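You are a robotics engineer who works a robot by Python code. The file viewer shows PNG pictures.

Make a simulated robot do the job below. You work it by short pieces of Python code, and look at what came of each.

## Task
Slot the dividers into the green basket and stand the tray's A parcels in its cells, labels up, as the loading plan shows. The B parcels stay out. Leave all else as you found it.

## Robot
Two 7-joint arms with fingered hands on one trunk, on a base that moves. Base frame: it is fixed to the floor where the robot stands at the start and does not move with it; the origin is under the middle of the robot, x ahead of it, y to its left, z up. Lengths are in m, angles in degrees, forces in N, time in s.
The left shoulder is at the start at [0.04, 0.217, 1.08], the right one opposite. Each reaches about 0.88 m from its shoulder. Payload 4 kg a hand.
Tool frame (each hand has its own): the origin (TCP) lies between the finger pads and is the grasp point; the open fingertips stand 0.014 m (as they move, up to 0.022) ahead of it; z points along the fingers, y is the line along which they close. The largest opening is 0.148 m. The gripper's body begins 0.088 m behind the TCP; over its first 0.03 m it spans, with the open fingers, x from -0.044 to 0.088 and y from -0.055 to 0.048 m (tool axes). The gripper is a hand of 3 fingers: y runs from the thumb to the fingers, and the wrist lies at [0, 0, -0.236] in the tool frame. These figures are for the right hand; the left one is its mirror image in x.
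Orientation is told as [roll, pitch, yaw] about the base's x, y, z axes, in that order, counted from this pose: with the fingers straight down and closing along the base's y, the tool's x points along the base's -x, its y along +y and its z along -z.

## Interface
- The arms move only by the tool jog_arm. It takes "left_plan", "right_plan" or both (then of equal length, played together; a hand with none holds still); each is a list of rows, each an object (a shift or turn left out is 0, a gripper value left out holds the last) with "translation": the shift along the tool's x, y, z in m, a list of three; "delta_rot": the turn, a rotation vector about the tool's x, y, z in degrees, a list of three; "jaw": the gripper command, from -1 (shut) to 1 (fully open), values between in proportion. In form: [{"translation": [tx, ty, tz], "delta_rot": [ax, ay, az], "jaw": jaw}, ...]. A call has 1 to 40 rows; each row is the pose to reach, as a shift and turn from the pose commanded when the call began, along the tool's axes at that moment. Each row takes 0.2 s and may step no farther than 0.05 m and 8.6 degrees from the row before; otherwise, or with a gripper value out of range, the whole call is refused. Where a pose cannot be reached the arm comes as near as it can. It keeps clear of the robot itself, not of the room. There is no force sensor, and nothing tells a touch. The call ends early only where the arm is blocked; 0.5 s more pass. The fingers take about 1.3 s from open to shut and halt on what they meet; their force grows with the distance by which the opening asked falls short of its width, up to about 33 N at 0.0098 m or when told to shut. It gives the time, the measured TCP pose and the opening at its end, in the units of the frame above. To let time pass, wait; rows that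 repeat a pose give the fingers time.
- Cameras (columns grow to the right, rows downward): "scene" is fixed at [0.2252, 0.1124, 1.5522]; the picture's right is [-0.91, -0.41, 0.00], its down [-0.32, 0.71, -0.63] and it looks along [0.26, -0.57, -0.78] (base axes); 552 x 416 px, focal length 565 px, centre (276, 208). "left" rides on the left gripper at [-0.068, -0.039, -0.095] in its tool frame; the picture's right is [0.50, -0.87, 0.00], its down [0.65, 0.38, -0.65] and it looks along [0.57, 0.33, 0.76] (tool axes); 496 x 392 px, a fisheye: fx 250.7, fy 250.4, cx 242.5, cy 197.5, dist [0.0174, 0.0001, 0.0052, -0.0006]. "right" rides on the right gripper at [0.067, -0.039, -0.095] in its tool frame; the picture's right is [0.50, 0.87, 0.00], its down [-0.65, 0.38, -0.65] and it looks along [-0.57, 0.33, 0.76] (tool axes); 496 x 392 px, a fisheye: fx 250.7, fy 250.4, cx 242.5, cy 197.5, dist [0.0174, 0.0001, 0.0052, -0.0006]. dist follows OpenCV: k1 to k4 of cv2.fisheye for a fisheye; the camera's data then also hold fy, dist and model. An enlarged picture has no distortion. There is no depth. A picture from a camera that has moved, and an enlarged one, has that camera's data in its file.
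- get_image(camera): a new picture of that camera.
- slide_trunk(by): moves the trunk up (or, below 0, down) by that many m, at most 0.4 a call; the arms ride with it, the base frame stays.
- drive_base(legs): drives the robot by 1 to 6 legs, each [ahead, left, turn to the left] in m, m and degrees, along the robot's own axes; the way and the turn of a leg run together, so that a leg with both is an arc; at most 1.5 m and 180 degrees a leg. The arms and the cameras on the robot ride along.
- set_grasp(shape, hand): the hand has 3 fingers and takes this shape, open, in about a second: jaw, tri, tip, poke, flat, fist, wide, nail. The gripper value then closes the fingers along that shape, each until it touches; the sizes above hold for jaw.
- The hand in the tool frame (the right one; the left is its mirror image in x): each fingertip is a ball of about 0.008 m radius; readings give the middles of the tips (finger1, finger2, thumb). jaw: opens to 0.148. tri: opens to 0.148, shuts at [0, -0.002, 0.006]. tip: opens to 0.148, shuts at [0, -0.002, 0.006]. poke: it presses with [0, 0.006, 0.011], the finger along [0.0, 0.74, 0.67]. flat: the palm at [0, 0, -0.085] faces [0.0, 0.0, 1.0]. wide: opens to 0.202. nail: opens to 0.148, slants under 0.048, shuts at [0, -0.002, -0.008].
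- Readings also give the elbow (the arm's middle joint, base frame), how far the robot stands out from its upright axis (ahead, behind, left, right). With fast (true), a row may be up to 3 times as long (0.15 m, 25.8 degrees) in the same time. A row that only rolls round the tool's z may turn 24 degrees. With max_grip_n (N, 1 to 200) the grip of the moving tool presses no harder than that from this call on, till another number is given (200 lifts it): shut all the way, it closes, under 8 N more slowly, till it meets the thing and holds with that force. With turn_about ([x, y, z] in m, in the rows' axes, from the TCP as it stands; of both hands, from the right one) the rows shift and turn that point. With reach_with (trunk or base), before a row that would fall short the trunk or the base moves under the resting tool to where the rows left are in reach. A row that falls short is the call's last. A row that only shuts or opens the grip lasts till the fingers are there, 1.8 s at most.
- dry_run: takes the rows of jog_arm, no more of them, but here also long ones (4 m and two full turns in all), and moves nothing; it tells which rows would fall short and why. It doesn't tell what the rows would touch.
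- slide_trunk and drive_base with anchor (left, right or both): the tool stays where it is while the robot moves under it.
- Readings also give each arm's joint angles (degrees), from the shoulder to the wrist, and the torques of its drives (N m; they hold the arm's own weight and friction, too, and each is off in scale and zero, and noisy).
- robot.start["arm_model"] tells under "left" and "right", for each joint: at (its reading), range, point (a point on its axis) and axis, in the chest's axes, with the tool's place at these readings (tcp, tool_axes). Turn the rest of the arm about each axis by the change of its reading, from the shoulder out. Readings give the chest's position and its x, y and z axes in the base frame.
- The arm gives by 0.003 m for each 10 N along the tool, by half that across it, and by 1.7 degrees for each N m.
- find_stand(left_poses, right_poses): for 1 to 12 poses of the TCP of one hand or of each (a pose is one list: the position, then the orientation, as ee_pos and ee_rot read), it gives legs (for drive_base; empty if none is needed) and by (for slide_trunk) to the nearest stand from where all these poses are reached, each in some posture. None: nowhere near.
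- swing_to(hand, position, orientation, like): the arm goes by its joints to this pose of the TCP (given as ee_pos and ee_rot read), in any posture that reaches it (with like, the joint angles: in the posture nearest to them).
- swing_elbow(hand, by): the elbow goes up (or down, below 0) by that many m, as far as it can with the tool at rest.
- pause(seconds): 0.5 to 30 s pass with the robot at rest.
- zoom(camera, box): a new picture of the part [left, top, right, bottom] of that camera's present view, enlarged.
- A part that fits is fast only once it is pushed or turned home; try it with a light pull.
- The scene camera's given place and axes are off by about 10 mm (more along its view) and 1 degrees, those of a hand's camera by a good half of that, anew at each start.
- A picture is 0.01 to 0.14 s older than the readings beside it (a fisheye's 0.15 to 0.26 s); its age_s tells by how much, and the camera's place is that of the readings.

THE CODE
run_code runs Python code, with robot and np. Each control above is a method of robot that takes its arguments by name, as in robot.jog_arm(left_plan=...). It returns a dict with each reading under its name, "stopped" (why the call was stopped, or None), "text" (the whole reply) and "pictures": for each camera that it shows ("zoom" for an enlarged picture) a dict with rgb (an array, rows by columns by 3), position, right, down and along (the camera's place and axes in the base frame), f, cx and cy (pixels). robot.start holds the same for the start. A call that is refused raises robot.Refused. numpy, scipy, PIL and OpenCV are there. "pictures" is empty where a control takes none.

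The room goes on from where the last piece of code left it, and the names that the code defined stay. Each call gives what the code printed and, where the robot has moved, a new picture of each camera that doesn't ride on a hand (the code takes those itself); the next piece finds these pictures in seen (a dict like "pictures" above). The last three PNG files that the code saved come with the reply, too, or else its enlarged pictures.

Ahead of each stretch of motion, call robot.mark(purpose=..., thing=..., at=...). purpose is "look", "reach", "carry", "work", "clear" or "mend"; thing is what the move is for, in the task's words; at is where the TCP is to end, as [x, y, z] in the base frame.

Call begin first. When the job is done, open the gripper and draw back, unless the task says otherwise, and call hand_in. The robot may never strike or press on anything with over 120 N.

Request:
begin()

```text
The code runs in /workdir/runs/start0.
clock: 0.0
left_ee_pos: [0.5183, -0.0478, 0.9243]
left_ee_rot: [0.0, 0.0, 0.0]
left_gripper_width: 0.1479
left_shape: jaw
left_fingertips: [[-0.0706, 0.0411, 0.006], [0.072, 0.0413, 0.0067], [-0.0002, -0.0817, 0.0059]]
left_joint angles: [103.3, 3.5, -95.3, 75.8, -110.7, 107.9, -53.0]
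left_joint torques: [16.02, 1.78, 4.62, -1.28, -0.07, 0.26, -0.07]
left_elbow: [0.3939, 0.2111, 1.1617]
right_ee_pos: [0.1644, -0.5875, 0.9126]
right_ee_rot: [0.0, 0.0, -0.1]
right_gripper_width: 0.148
right_shape: jaw
right_fingertips: [[0.0717, 0.041, 0.0053], [-0.0714, 0.0413, 0.0063], [0.0004, -0.0817, 0.0059]]
right_joint angles: [90.3, 25.3, 76.1, 116.9, 37.9, 128.0, -98.6]
right_joint torques: [11.16, 0.24, -6.4, -0.88, 0.14, 0.04, -0.05]
right_elbow: [0.3599, -0.3977, 1.0884]
trunk travel left (down, up): [-0.25, 0.256]
robot x, y, heading: [0.0017, 0.0018, -0.3]
stands out: [0.612, 0.276, 0.278, 0.679]
chest position: [0.0055, -0.0023, 1.0801]
chest axes: [[1.0, 0.0, -0.0044], [0.0, 1.0, 0.002], [0.0044, -0.002, 1.0]]
at 0 s; pictures: scene
```

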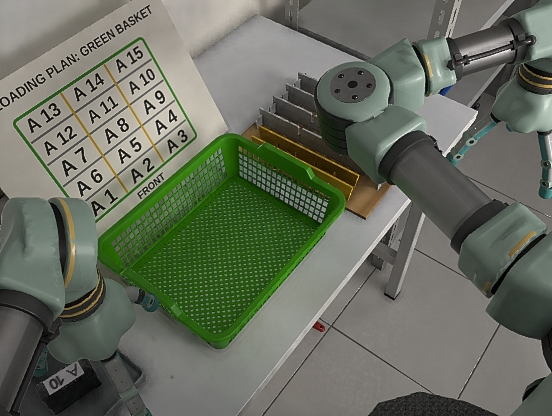

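```python
import json
from PIL import Image
print({k:(v if k not in('pictures','text') else None) for k,v in robot.start.items()})
def save(p,name,s=1):
    im=Image.fromarray(p['rgb'].astype(np.uint8))
    if s!=1: im=im.resize((int(im.width*s),int(im.height*s)),Image.LANCZOS)
    im.save(name)
P={}
for c in ['scene','left','right']:
    r=robot.get_image(camera=c)
    p=r['pictures'][c]; P[c]=p
    print(c,{k:v for k,v in p.items() if k!='rgb'})
    save(p,c+'.png',2)
```

```text
{'stopped': None, 'text': None, 'clock': 0.0, 'left_ee_pos': [0.5183, -0.0478, 0.9243], 'left_ee_rot': [0.0, 0.0, 0.0], 'left_gripper_width': 0.1479, 'left_shape': 'jaw', 'left_fingertips': [[-0.0706, 0.0411, 0.006], [0.072, 0.0413, 0.0067], [-0.0002, -0.0817, 0.0059]], 'left_joint angles': [103.3, 3.5, -95.3, 75.8, -110.7, 107.9, -53.0], 'left_joint torques': [16.02, 1.78, 4.62, -1.28, -0.07, 0.26, -0.07], 'left_elbow': [0.3939, 0.2111, 1.1617], 'right_ee_pos': [0.1644, -0.5875, 0.9126], 'right_ee_rot': [0.0, 0.0, -0.1], 'right_gripper_width': 0.148, 'right_shape': 'jaw', 'right_fingertips': [[0.0717, 0.041, 0.0053], [-0.0714, 0.0413, 0.0063], [0.0004, -0.0817, 0.0059]], 'right_joint angles': [90.3, 25.3, 76.1, 116.9, 37.9, 128.0, -98.6], 'right_joint torques': [11.16, 0.24, -6.4, -0.88, 0.14, 0.04, -0.05], 'right_elbow': [0.3599, -0.3977, 1.0884], 'trunk travel left (down, up)': [-0.25, 0.256], 'robot x, y, heading': [0.0017, 0.0018, -0.3], 'stands out': [0.612, 0.276, 0.278, 0.679], 'chest position': [0.0055, -0.0023, 1.0801], 'chest axes': [[1.0, 0.0, -0.0044], [0.0, 1.0, 0.002], [0.0044, -0.002, 1.0]], 'pictures': None, 'arm_model': {'left': {'at': [103.28, 3.5, -95.32, 75.76, -110.72, 107.89, -52.97], 'range': [[-66.0, 170.0], [-23.0, 147.0], [-147.0, 147.0], [2.0, 144.0], [-164.0, 164.0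], [-164.0, 164.0], [-172.0, 172.0]], 'point': [[0.0353, 0.1486, 0.0007], [0.0353, 0.2187, 0.0005], [0.1416, 0.2255, 0.0261], [0.3922, 0.2113, 0.0835], [0.448, 0.1361, 0.0896], [0.5079, -0.043, 0.0869], [0.5083, -0.0432, 0.0319]], 'axis': [[0.0, -1.0, 0.002], [-0.2339, 0.002, 0.9723], [-0.9705, -0.0615, -0.2333], [0.2274, 0.0906, -0.9696], [-0.3169, 0.9483, 0.0143], [0.5176, 0.6928, 0.5021], [-0.0079, 0.0032, 1.0]], 'slides': [False, False, False, False, False, False, False], 'tcp': [0.5097, -0.0437, -0.1488], 'tool_axes': [[-1.0, 0.0, -0.0079], [0.0, 1.0, -0.0032], [0.0079, -0.0032, -1.0]]}, 'right': {'at': [90.32, 25.3, 76.1, 116.91, 37.88, 127.99, -98.61], 'range': [[-66.0, 170.0], [-23.0, 147.0], [-147.0, 147.0], [2.0, 144.0], [-164.0, 164.0], [-164.0, 164.0], [-172.0, 172.0]], 'point': [[0.0353, -0.1442, 0.0013], [0.0353, -0.2144, 0.0014], [0.1343, -0.2612, 0.0025], [0.3529, -0.3968, 0.0122], [0.302, -0.4726, 0.0341], [0.1545, -0.5838, 0.0733], [0.1549, -0.584, 0.0183]], 'axis': [[0.0, -1.0, 0.002], [0.01, -0.002, -0.9999], [0.904, -0.4274, 0.0099], [-0.093, -0.2191, -0.9713], [-0.7812, -0.5887, 0.2076], [-0.1261, -0.8579, -0.4981], [0.0076, -0.0035, -1.0]], 'slides': [False, False, False, False, False, False, False], 'tcp': [0.1562, -0.5846, -0.1623], 'tool_axes': [[-1.0, 0.0002, -0.0076], [0.0002, 1.0, -0.0035], [0.0076, -0.0035, -1.0]]}}}
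scene {'position': array([0.2252, 0.1124, 1.5522]), 'right': array([-0.91  , -0.4145,  0.    ]), 'down': array([-0.3214,  0.7056, -0.6316]), 'along': array([ 0.2618, -0.5747, -0.7753]), 'f': 564.7, 'cx': 276.0, 'cy': 208.0, 'age_s': 0.048}
left {'position': array([ 0.5868, -0.0864,  1.0191]), 'right': array([-4.993e-01, -8.664e-01, -5.000e-04]), 'down': array([-0.6551,  0.3772,  0.6547]), 'along': array([-0.5671,  0.3272, -0.7559]), 'f': 250.7, 'cx': 242.5, 'cy': 197.5, 'fy': 250.4, 'dist': array([ 0.0174,  0.0001,  0.0052, -0.0006]), 'model': 'fisheye', 'age_s': 0.239}
right {'position': array([ 0.0968, -0.6264,  1.0082]), 'right': array([-0.4993,  0.8664,  0.0024]), 'down': array([0.6566, 0.3766, 0.6535]), 'along': array([ 0.5652,  0.3279, -0.7569]), 'f': 250.7, 'cx': 242.5, 'cy': 197.5, 'fy': 250.4, 'dist': array([ 0.0174,  0.0001,  0.0052, -0.0006]), 'model': 'fisheye', 'age_s': 0.232}
at 0 s; pictures: scene.png, left.png, right.png
```

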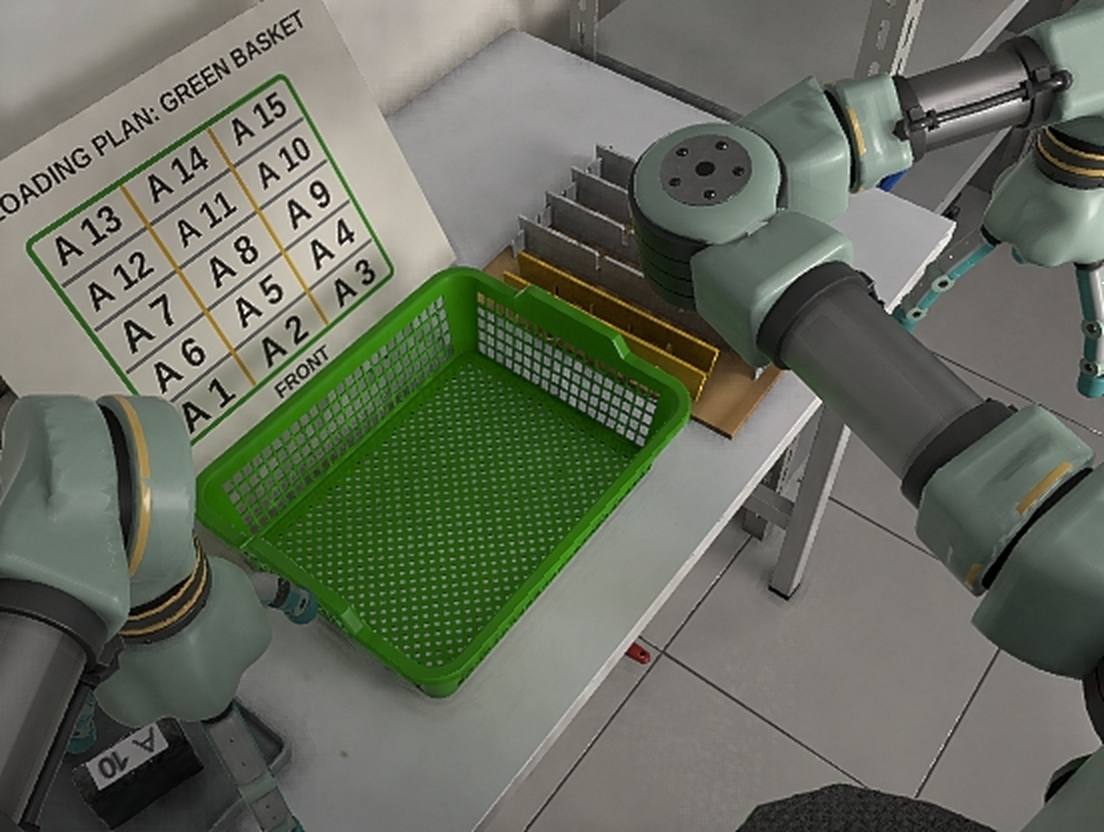

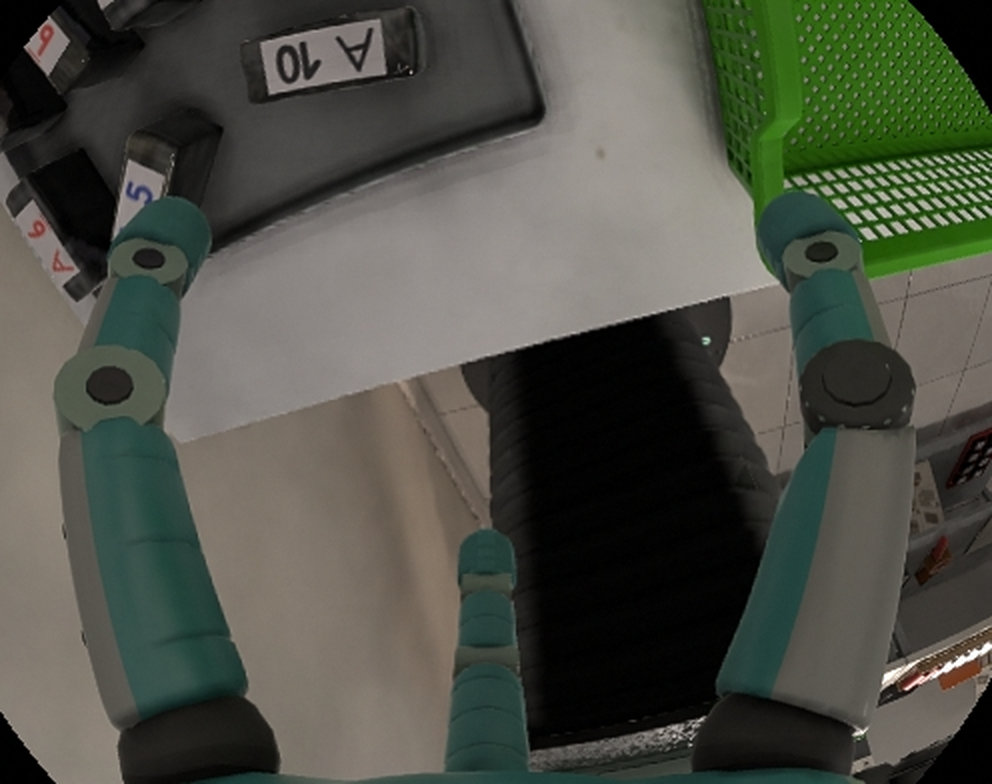

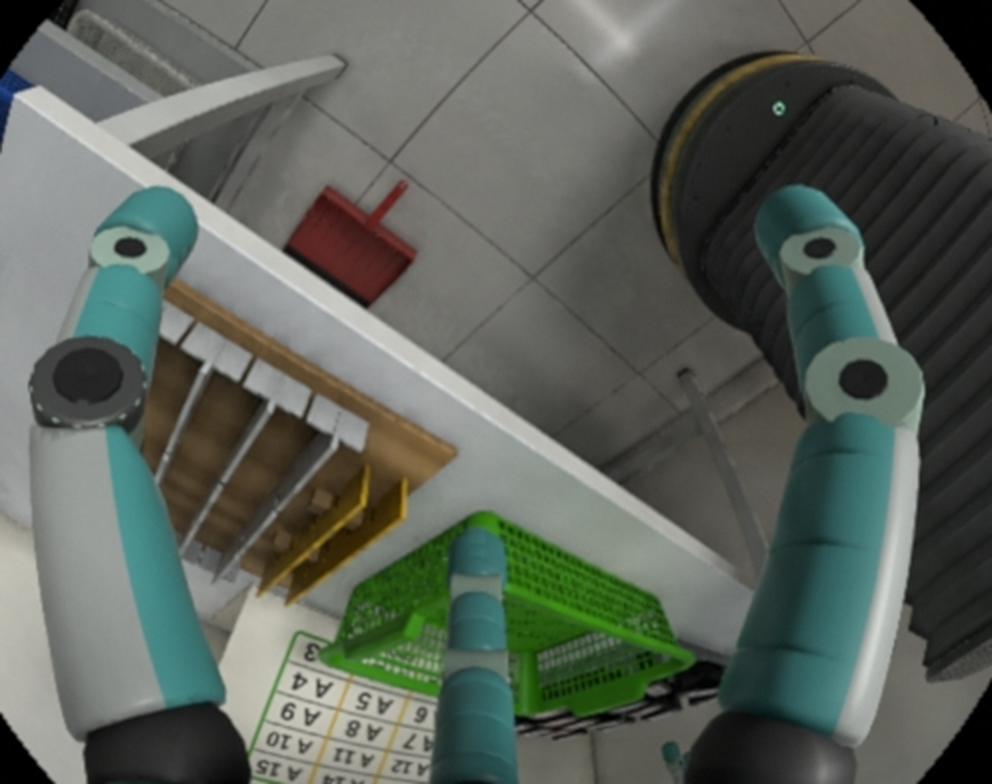

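```python
def zoom(cam,box,name=None):
    r=robot.zoom(camera=cam,box=box)
    p=r['pictures']['zoom']
    if name: save(p,name)
    return p
z1=zoom('scene',[230,50,410,230],'z1.png')
z2=zoom('scene',[0,0,240,230],'z2.png')
z3=zoom('right',[60,120,250,320],'z3.png')
print({k:v for k,v in z1.items() if k!='rgb'}, z1['rgb'].shape)
print({k:v for k,v in z3.items() if k!='rgb'}, z3['rgb'].shape)
```

```text
{'position': array([0.2252, 0.1124, 1.5522]), 'right': array([-0.91  , -0.4145,  0.    ]), 'down': array([-0.3214,  0.7056, -0.6316]), 'along': array([ 0.2618, -0.5747, -0.7753]), 'f': 1305.2, 'cx': 174.3, 'cy': 365.2, 'age_s': 0.048} (416, 552, 3)
{'position': array([ 0.0968, -0.6264,  1.0082]), 'right': array([-0.4993,  0.8664,  0.0024]), 'down': array([0.6566, 0.3766, 0.6535]), 'along': array([ 0.5652,  0.3279, -0.7569]), 'f': 476.2, 'cx': 471.5, 'cy': 184.9, 'age_s': 0.232} (496, 496, 3)
at 0 s; pictures: z1.png, z2.png, z3.png
```

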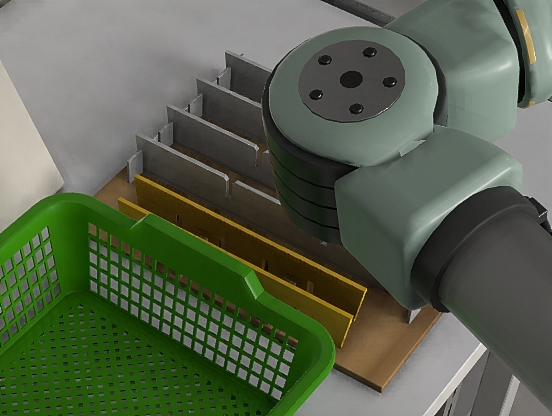

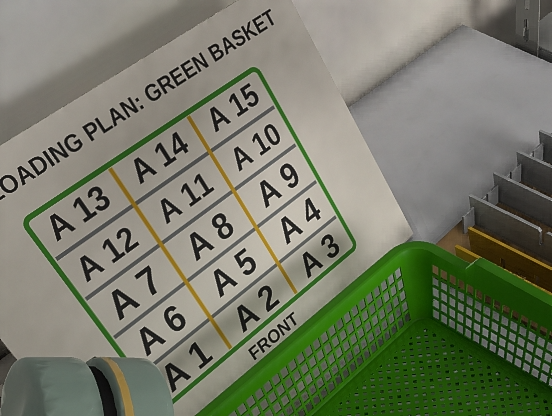

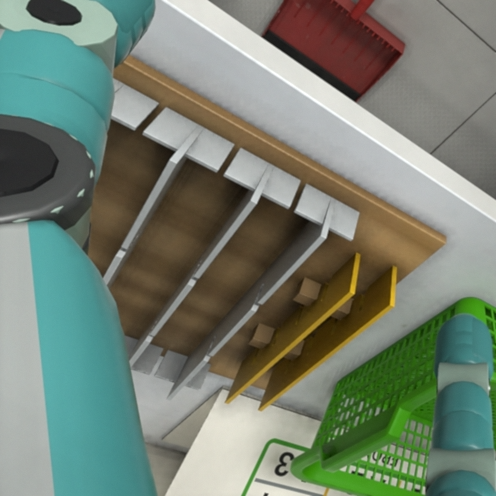

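```python
import cv2
from scipy.spatial.transform import Rotation as Rot
np.set_printoptions(precision=4,suppress=True,linewidth=150)
def ray(p,u,v):
    x=(u-p['cx'])/p['f']; y=(v-p['cy'])/p.get('fy',p['f'])
    if p.get('model')=='fisheye':
        td=np.hypot(x,y); k=p['dist']; th=td
        for _ in range(20):
            th=td/(1+k[0]*th**2+k[1]*th**4+k[2]*th**6+k[3]*th**8)
        s=np.sin(th)/max(td,1e-9)
        d=np.array([x*s,y*s,np.cos(th)])
    else: d=np.array([x,y,1.])
    D=d[0]*np.array(p['right'])+d[1]*np.array(p['down'])+d[2]*np.array(p['along'])
    return np.array(p['position']),D/np.linalg.norm(D)
def proj(p,X):
    X=np.atleast_2d(X)-np.array(p['position'])
    c=np.stack([X@p['right'],X@p['down'],X@p['along']],1)
    if p.get('model')=='fisheye':
        r=np.hypot(c[:,0],c[:,1]); th=np.arctan2(r,c[:,2]); k=p['dist']
        td=th*(1+k[0]*th**2+k[1]*th**4+k[2]*th**6+k[3]*th**8)
        x=c[:,0]/np.maximum(r,1e-9)*td; y=c[:,1]/np.maximum(r,1e-9)*td
    else:
        x=c[:,0]/c[:,2]; y=c[:,1]/c[:,2]
    return np.stack([p['cx']+p['f']*x,p['cy']+p.get('fy',p['f'])*y],1)
def onz(p,u,v,z):
    o,d=ray(p,u,v); return o+d*(z-o[2])/d[2]
def tri(*obs):
    A=np.zeros((3,3));b=np.zeros(3);R=[]
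    for p,u,v in obs:
        o,d=ray(p,u,v);M=np.eye(3)-np.outer(d,d);A+=M;b+=M@o;R.append((o,M))
    X=np.linalg.solve(A,b)
    return X,[round(float(np.linalg.norm(M@(X-o))),4) for o,M in R]
S,L,R_=P['scene'],P['left'],P['right']
print('board corner',tri((z1,381,391),(z3,446,240)))
print('table corner',tri((S,477,111),(R_,19,43)))
print('yellow1 near top',tri((z1,350,316),(z3,394,267)), tri((z1,350,316),(z3,393,305)))
print('yellow2 near top',tri((z1,365,290),(z3,358,254)), tri((z1,365,290),(z3,355,293)))
print('yellow2 far top',tri((z1,137,177),(z3,228,403)))
print('yellow1 far top',tri((z1,120,198),(z3,262,409)))
print('spot',tri((S,172,377),(L,300,76.5)))
```

```text
board corner (array([ 0.3353, -0.5114,  0.7664]), [0.0012, 0.0012])
table corner (array([ 0.2123, -0.8634,  0.7674]), [0.0115, 0.0115])
yellow1 near top (array([ 0.3704, -0.5438,  0.7887]), [0.0113, 0.0113]) (array([ 0.3726, -0.5335,  0.8101]), [0.0028, 0.0028])
yellow2 near top (array([ 0.3687, -0.5726,  0.7901]), [0.0116, 0.0116]) (array([ 0.371 , -0.5622,  0.8113]), [0.0028, 0.0028])
yellow2 far top (array([ 0.5849, -0.6033,  0.8112]), [0.0031, 0.0031])
yellow1 far top (array([ 0.5859, -0.5738,  0.8107]), [0.0045, 0.0045])
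spot (array([ 0.502 , -0.1162,  0.757 ]), [0.0083, 0.0083])
at 0 s; pictures: none, as the robot has not moved
```

```python
def topview(p,z,x0,x1,y0,y1,res=0.001,name=None,grid=0.05):
    # image: up = +x, left = +y
    xs=np.arange(x1,x0,-res); ys=np.arange(y1,y0,-res)
    X,Y=np.meshgrid(xs,ys,indexing='ij')
    uv=proj(p,np.stack([X.ravel(),Y.ravel(),np.full(X.size,z)],1)).reshape(X.shape+(2,)).astype(np.float32)
    im=cv2.remap(np.ascontiguousarray(p['rgb']).astype(np.uint8),uv[...,0],uv[...,1],cv2.INTER_CUBIC)
    if grid:
        for gx in np.arange(np.ceil(x0/grid)*grid,x1,grid):
            r=int(round((x1-gx)/res)); cv2.line(im,(0,r),(8,r),(255,0,0),1); cv2.putText(im,'%.2f'%gx,(10,r+4),0,0.4,(255,0,0),1)
            for gy in np.arange(np.ceil(y0/grid)*grid,y1,grid):
                c=int(round((y1-gy)/res)); cv2.drawMarker(im,(c,r),(255,0,0),cv2.MARKER_CROSS,5,1)
        for gy in np.arange(np.ceil(y0/grid)*grid,y1,grid):
            c=int(round((y1-gy)/res)); cv2.putText(im,'%.2f'%gy,(c-16,12),0,0.35,(255,0,0),1)
    if name: Image.fromarray(im).save(name)
    return im
topview(S,0.757,0.15,0.9,-0.95,0.15,name='t1.png');
z4=zoom('scene',[90,120,360,360]); save(z4,'z4.png',2)
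z5=zoom('left',[0,0,280,200]); save(z5,'z5.png',2)
```

```text
at 0 s; pictures: t1.png, z4.png, z5.png
```

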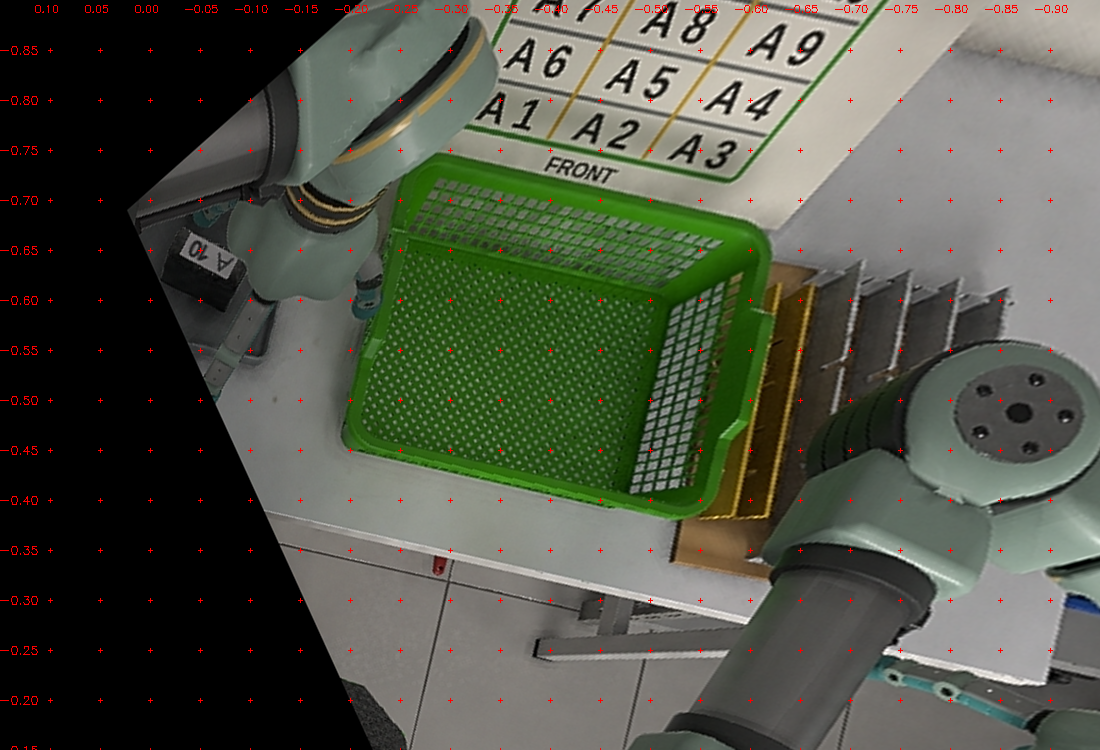

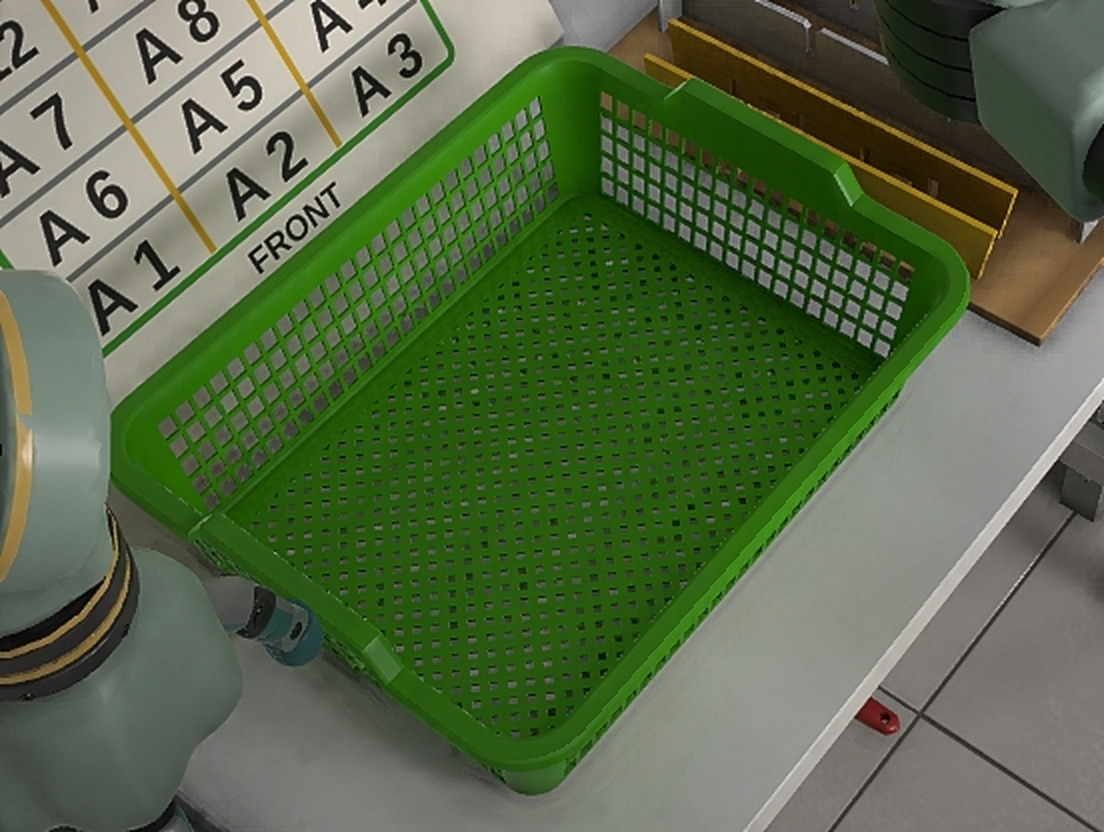

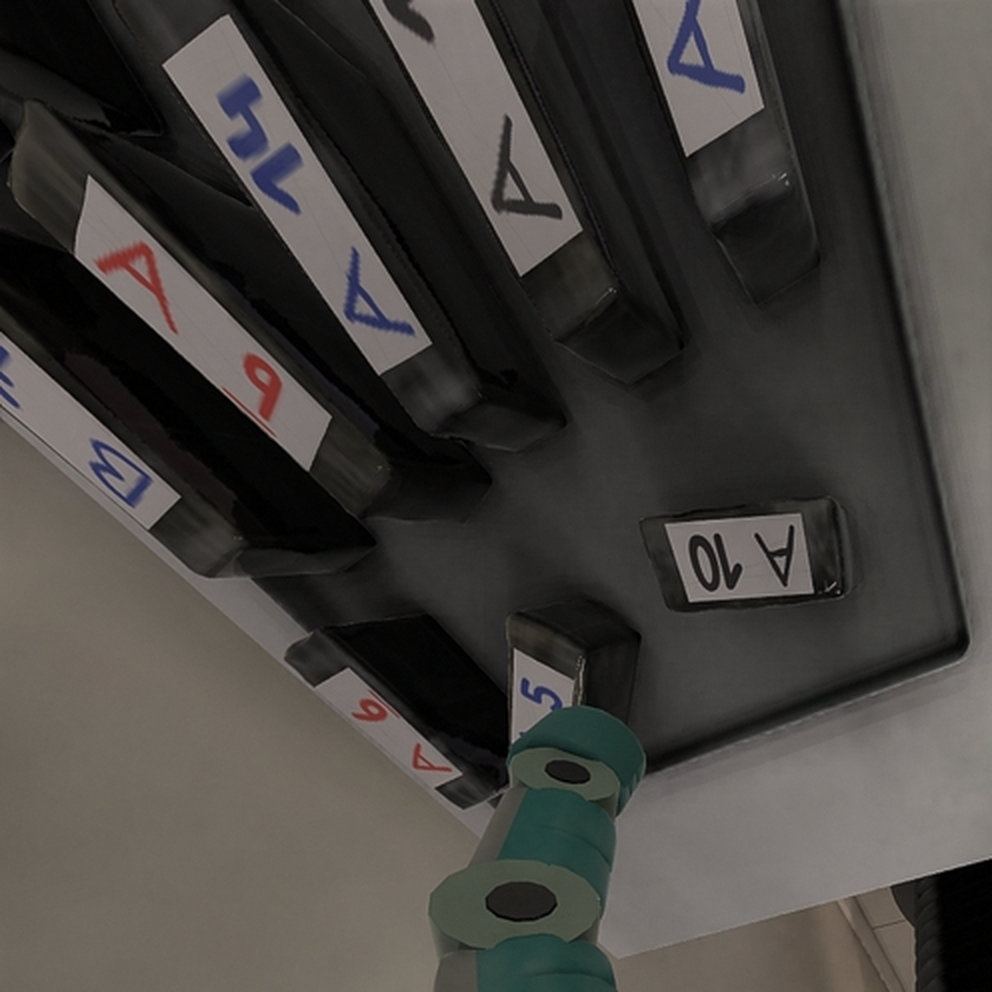

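```python
print('A10 corners')
zl=zoom('left',[100,0,230,60]); save(zl,'zl.png',2)
zs=zoom('scene',[20,340,150,416]); save(zs,'zs.png',2)
topview(L,0.81,0.35,0.95,-0.25,0.55,name='t2.png');
```

```text
A10 corners
at 0 s; pictures: zl.png, zs.png, t2.png
```

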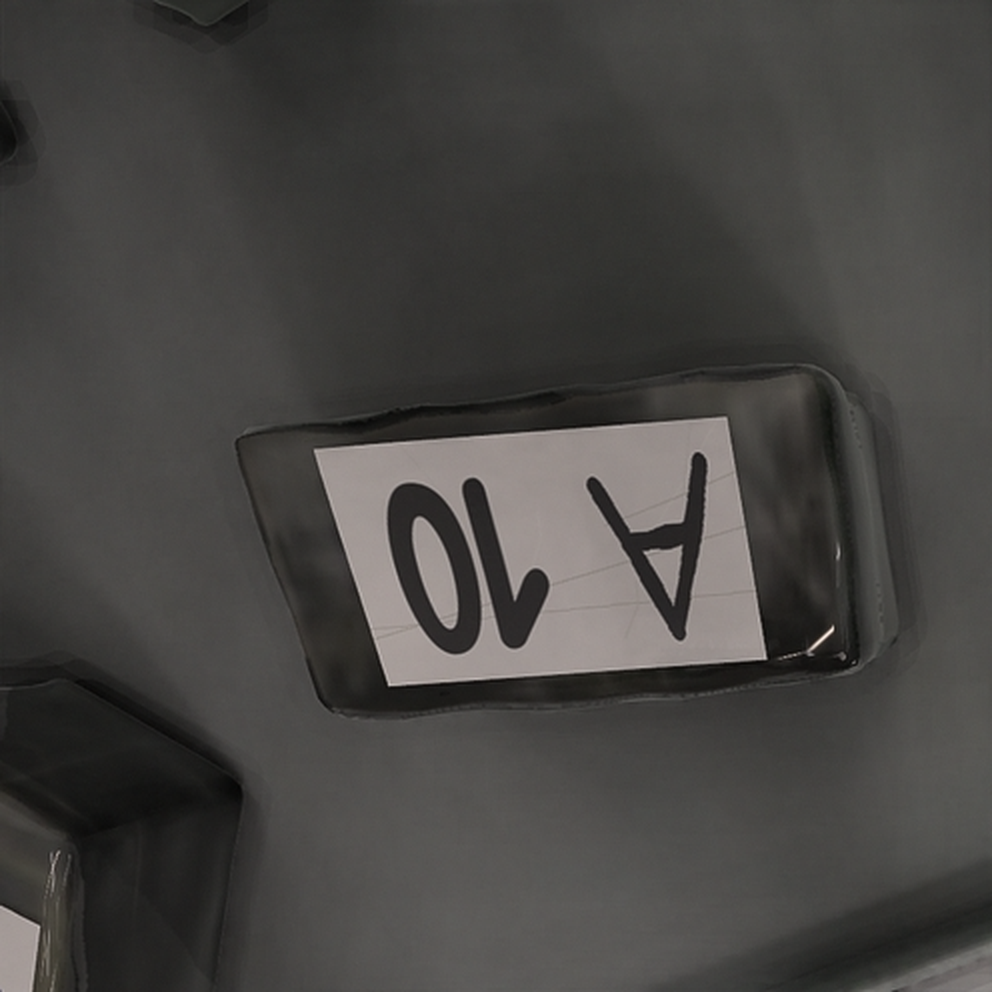

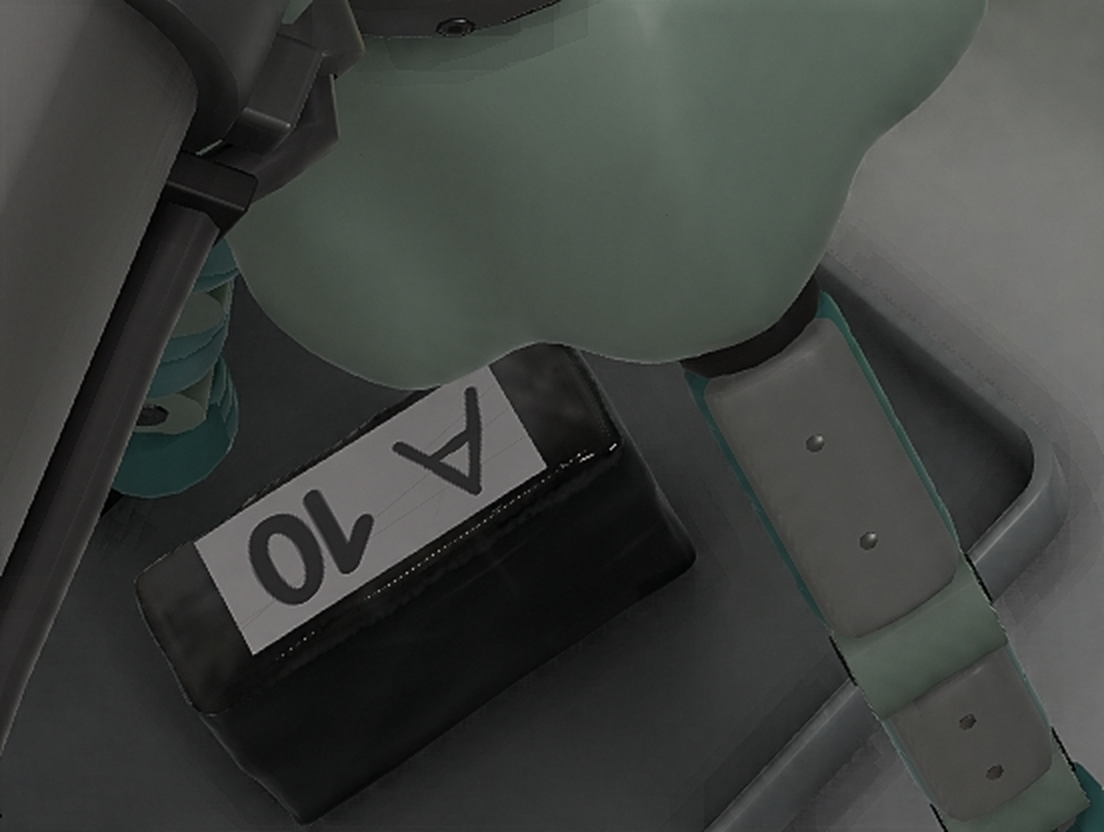

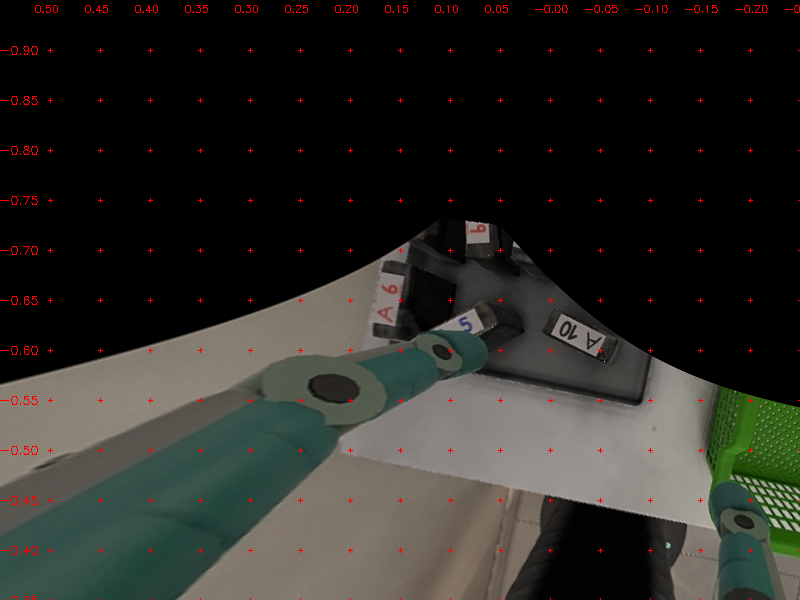

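```python
for a,b in [((196,540),(315,450)),((253,655),(386,686)),((546,467),(767,659))]:
    print(tri((zs,a[0]/2,a[1]/2),(zl,b[0]/2,b[1]/2)))
print(tri((zs,303/2,823/2),(zl,303/2,600/2)))
topview(z5,0.815,0.45,1.0,-0.2,0.3,res=0.0006,name='t2.png');
za=zoom('left',[0,0,496,392]); save(za,'za.png',2)
zb=zoom('left',[0,0,496,100]); save(zb,'zb.png',2)
print({k:v for k,v in z5.items() if k!='rgb'})
```

```text
(array([ 0.626 , -0.0237,  0.8377]), [0.004, 0.004])
(array([ 0.6089, -0.0131,  0.8336]), [0.0045, 0.0045])
(array([ 0.5883, -0.0545,  0.8309]), [0.0063, 0.0063])
(array([0.6178, 0.0012, 0.7904]), [0.0149, 0.0149])
{'position': array([ 0.5868, -0.0864,  1.0191]), 'right': array([-0.4993, -0.8664, -0.0005]), 'down': array([-0.6551,  0.3772,  0.6547]), 'along': array([-0.5671,  0.3272, -0.7559]), 'f': 212.5, 'cx': 455.5, 'cy': 455.5, 'age_s': 0.239}
at 0 s; pictures: t2.png, za.png, zb.png
```

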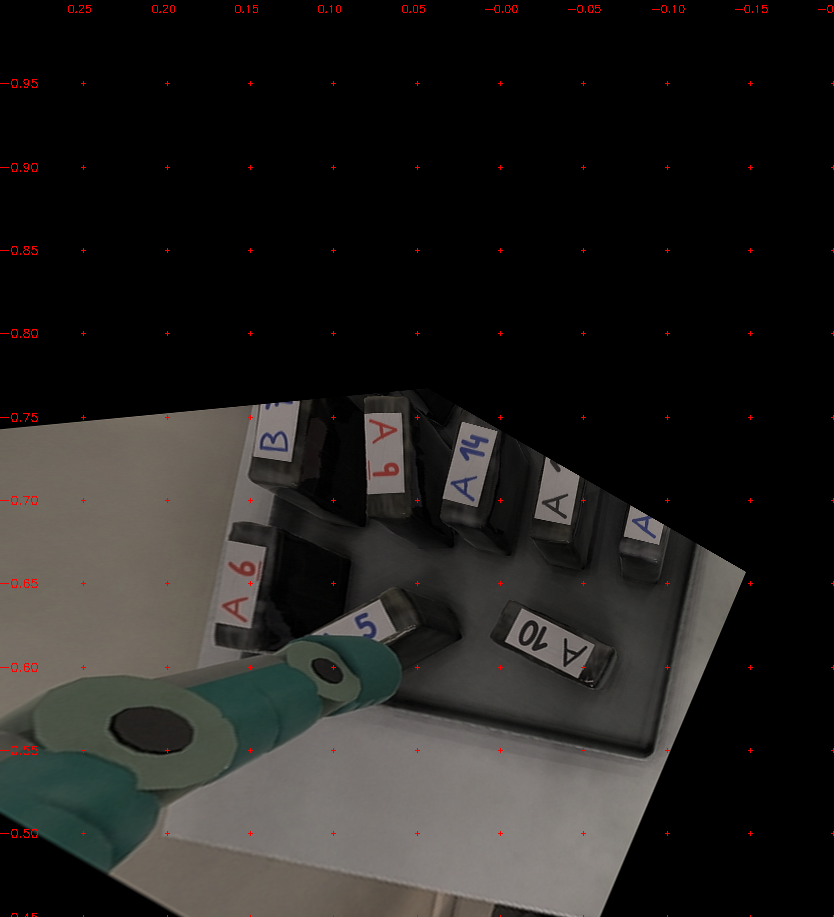

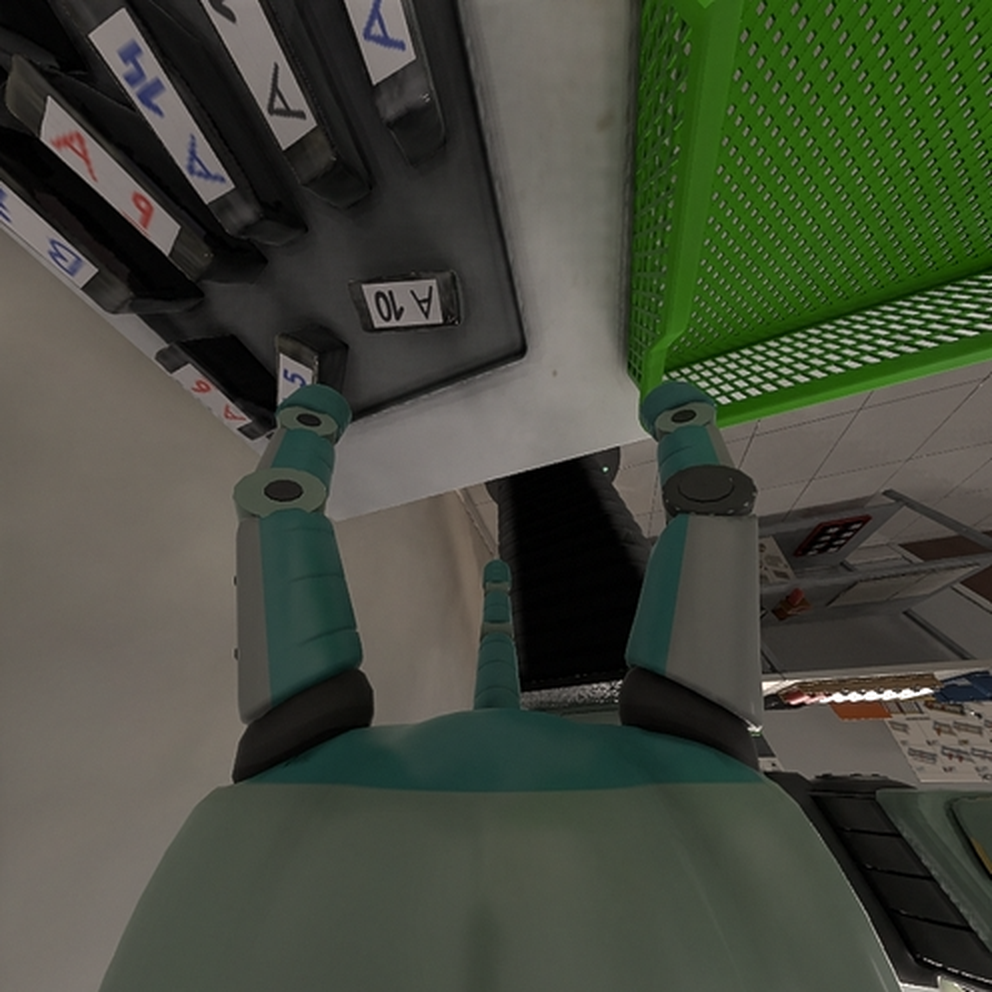

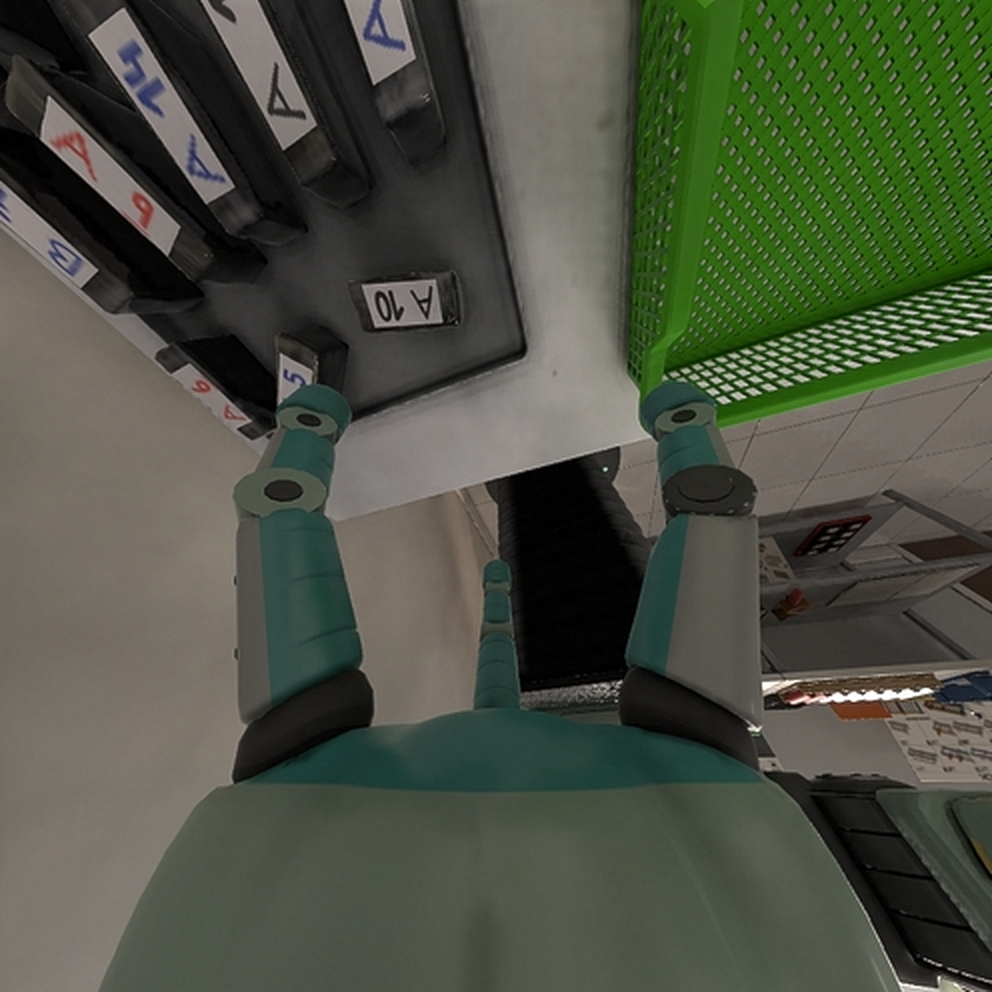

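```python
zc=zoom('left',[150,160,400,330]); save(zc,'zc.png',2)
for uv in [(205,191),(225,222),(243,255)]: print('wall base',onz(L,*uv,0.0))
for uv in [(88,221),(200,190),(300,162),(385,144)]: print('edge',onz(L,*uv,0.757))
for uv in [(237,415),(320,312),(410,200),(477,111)]: print('edge S',onz(S,*uv,0.757))
for uv in [(19,43),(100,104),(200,174),(370,292)]: print('edge R',onz(R_,*uv,0.757))
for uv in [(342,186),(167,31)]: print('legs R',onz(R_,*uv,0))
print('leg S',onz(S,391,298,0))
topview(R_,0.757,0.15,0.8,-0.95,-0.1,name='t3.png');
topview(L,0.0,-0.6,0.8,-0.6,0.9,res=0.0015,grid=0.1,name='t4.png');
```

```text
wall base [-0.0391  0.5041  0.    ]
wall base [-0.2922  0.54    0.    ]
wall base [-0.6319  0.6125  0.    ]
edge [0.4775 0.2876 0.757 ]
edge [0.4307 0.0704 0.757 ]
edge [ 0.4053 -0.0651  0.757 ]
edge [ 0.3776 -0.1789  0.757 ]
edge S [ 0.3886 -0.1146  0.757 ]
edge S [ 0.3427 -0.3131  0.757 ]
edge S [ 0.2775 -0.5964  0.757 ]
edge S [ 0.217  -0.8934  0.757 ]
edge R [ 0.2084 -0.8589  0.757 ]
edge R [ 0.2435 -0.7264  0.757 ]
edge R [ 0.2772 -0.5824  0.757 ]
edge R [ 0.3937 -0.0961  0.757 ]
legs R [0.5124 0.2339 0.    ]
legs R [ 0.2691 -0.8543  0.    ]
leg S [ 0.27   -0.8563  0.    ]
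at 0 s; pictures: zc.png, t3.png, t4.png
```

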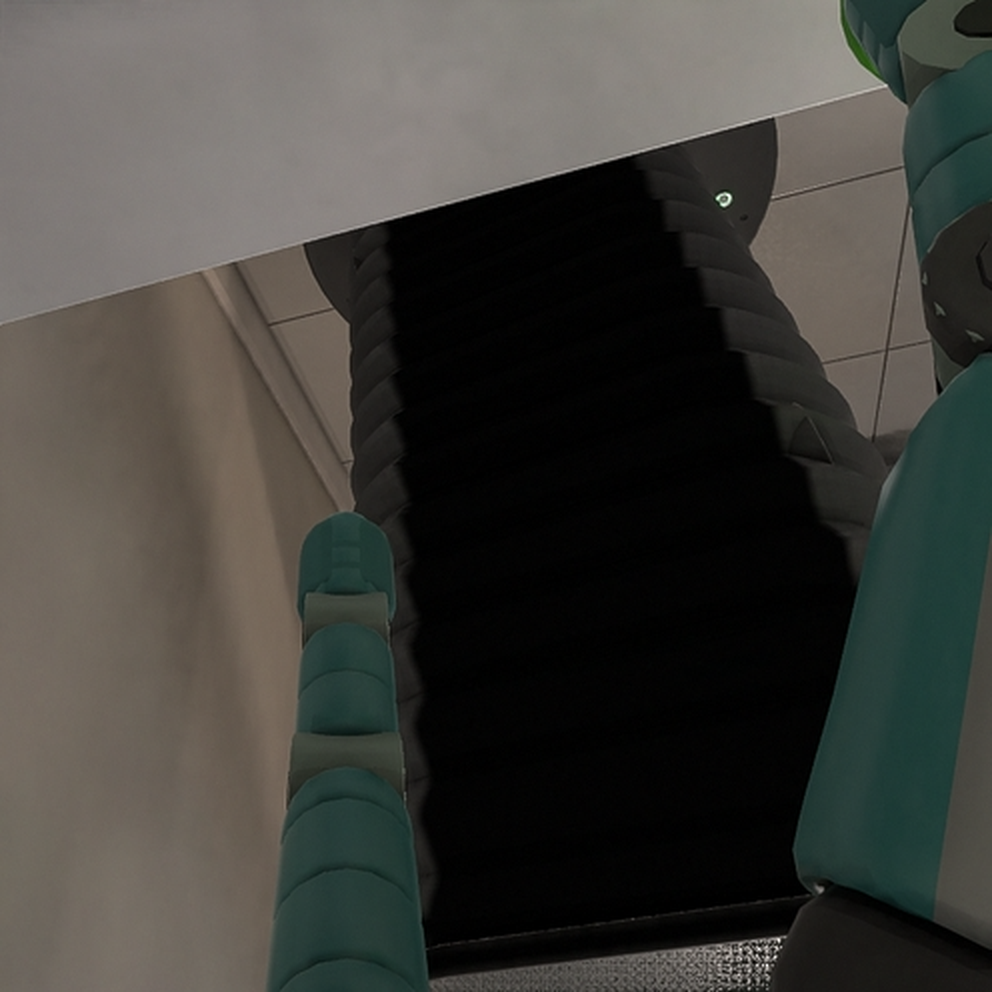

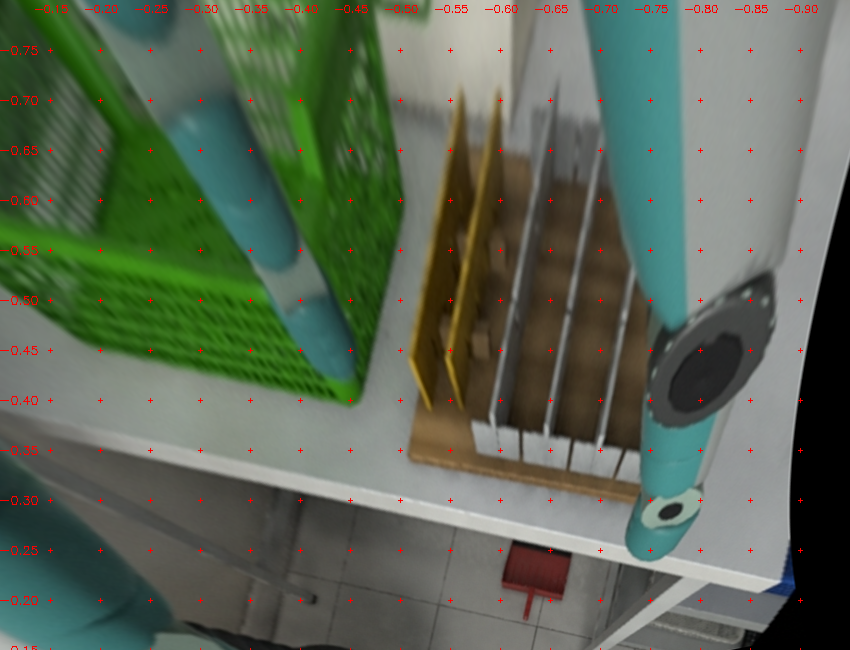

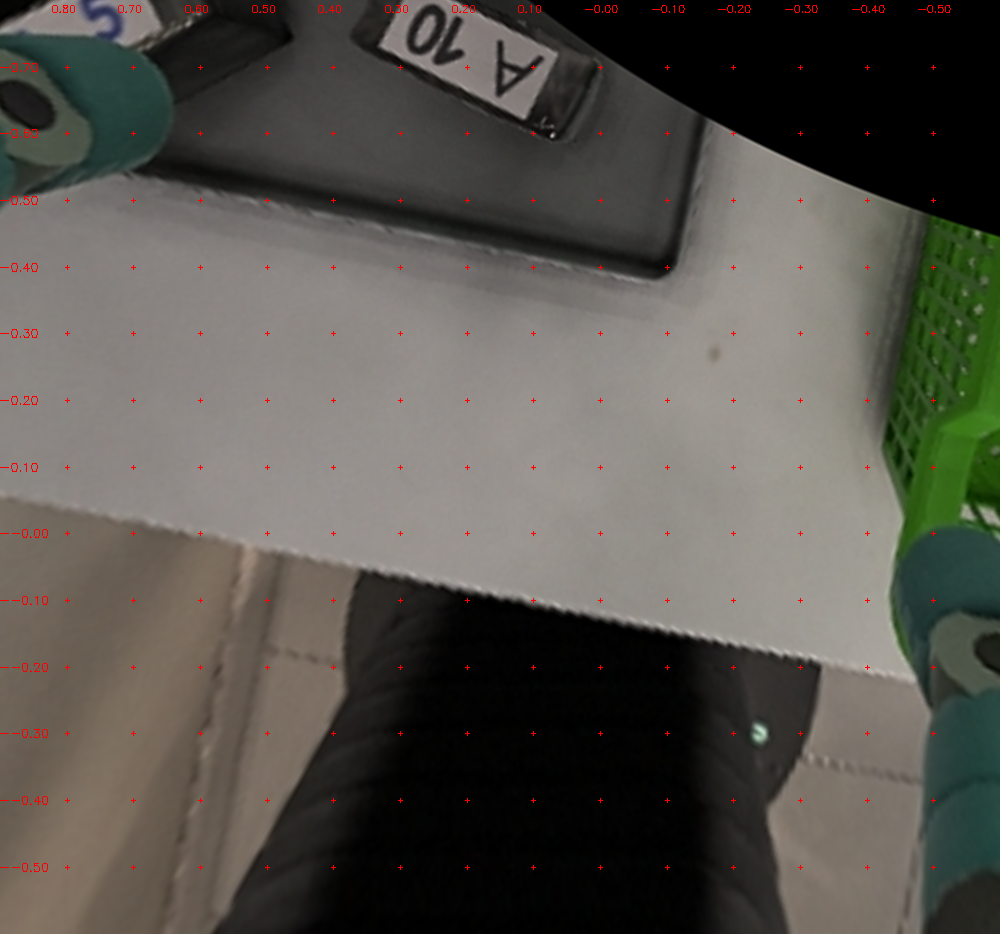

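```python
d1=zoom('scene',[245,85,337,154]); save(d1,'d1.png',2)
d2=zoom('scene',[300,150,392,219]); save(d2,'d2.png',2)
d3=zoom('right',[95,180,215,310]); save(d3,'d3.png',2)
```

```text
at 0 s; pictures: d1.png, d2.png, d3.png
```

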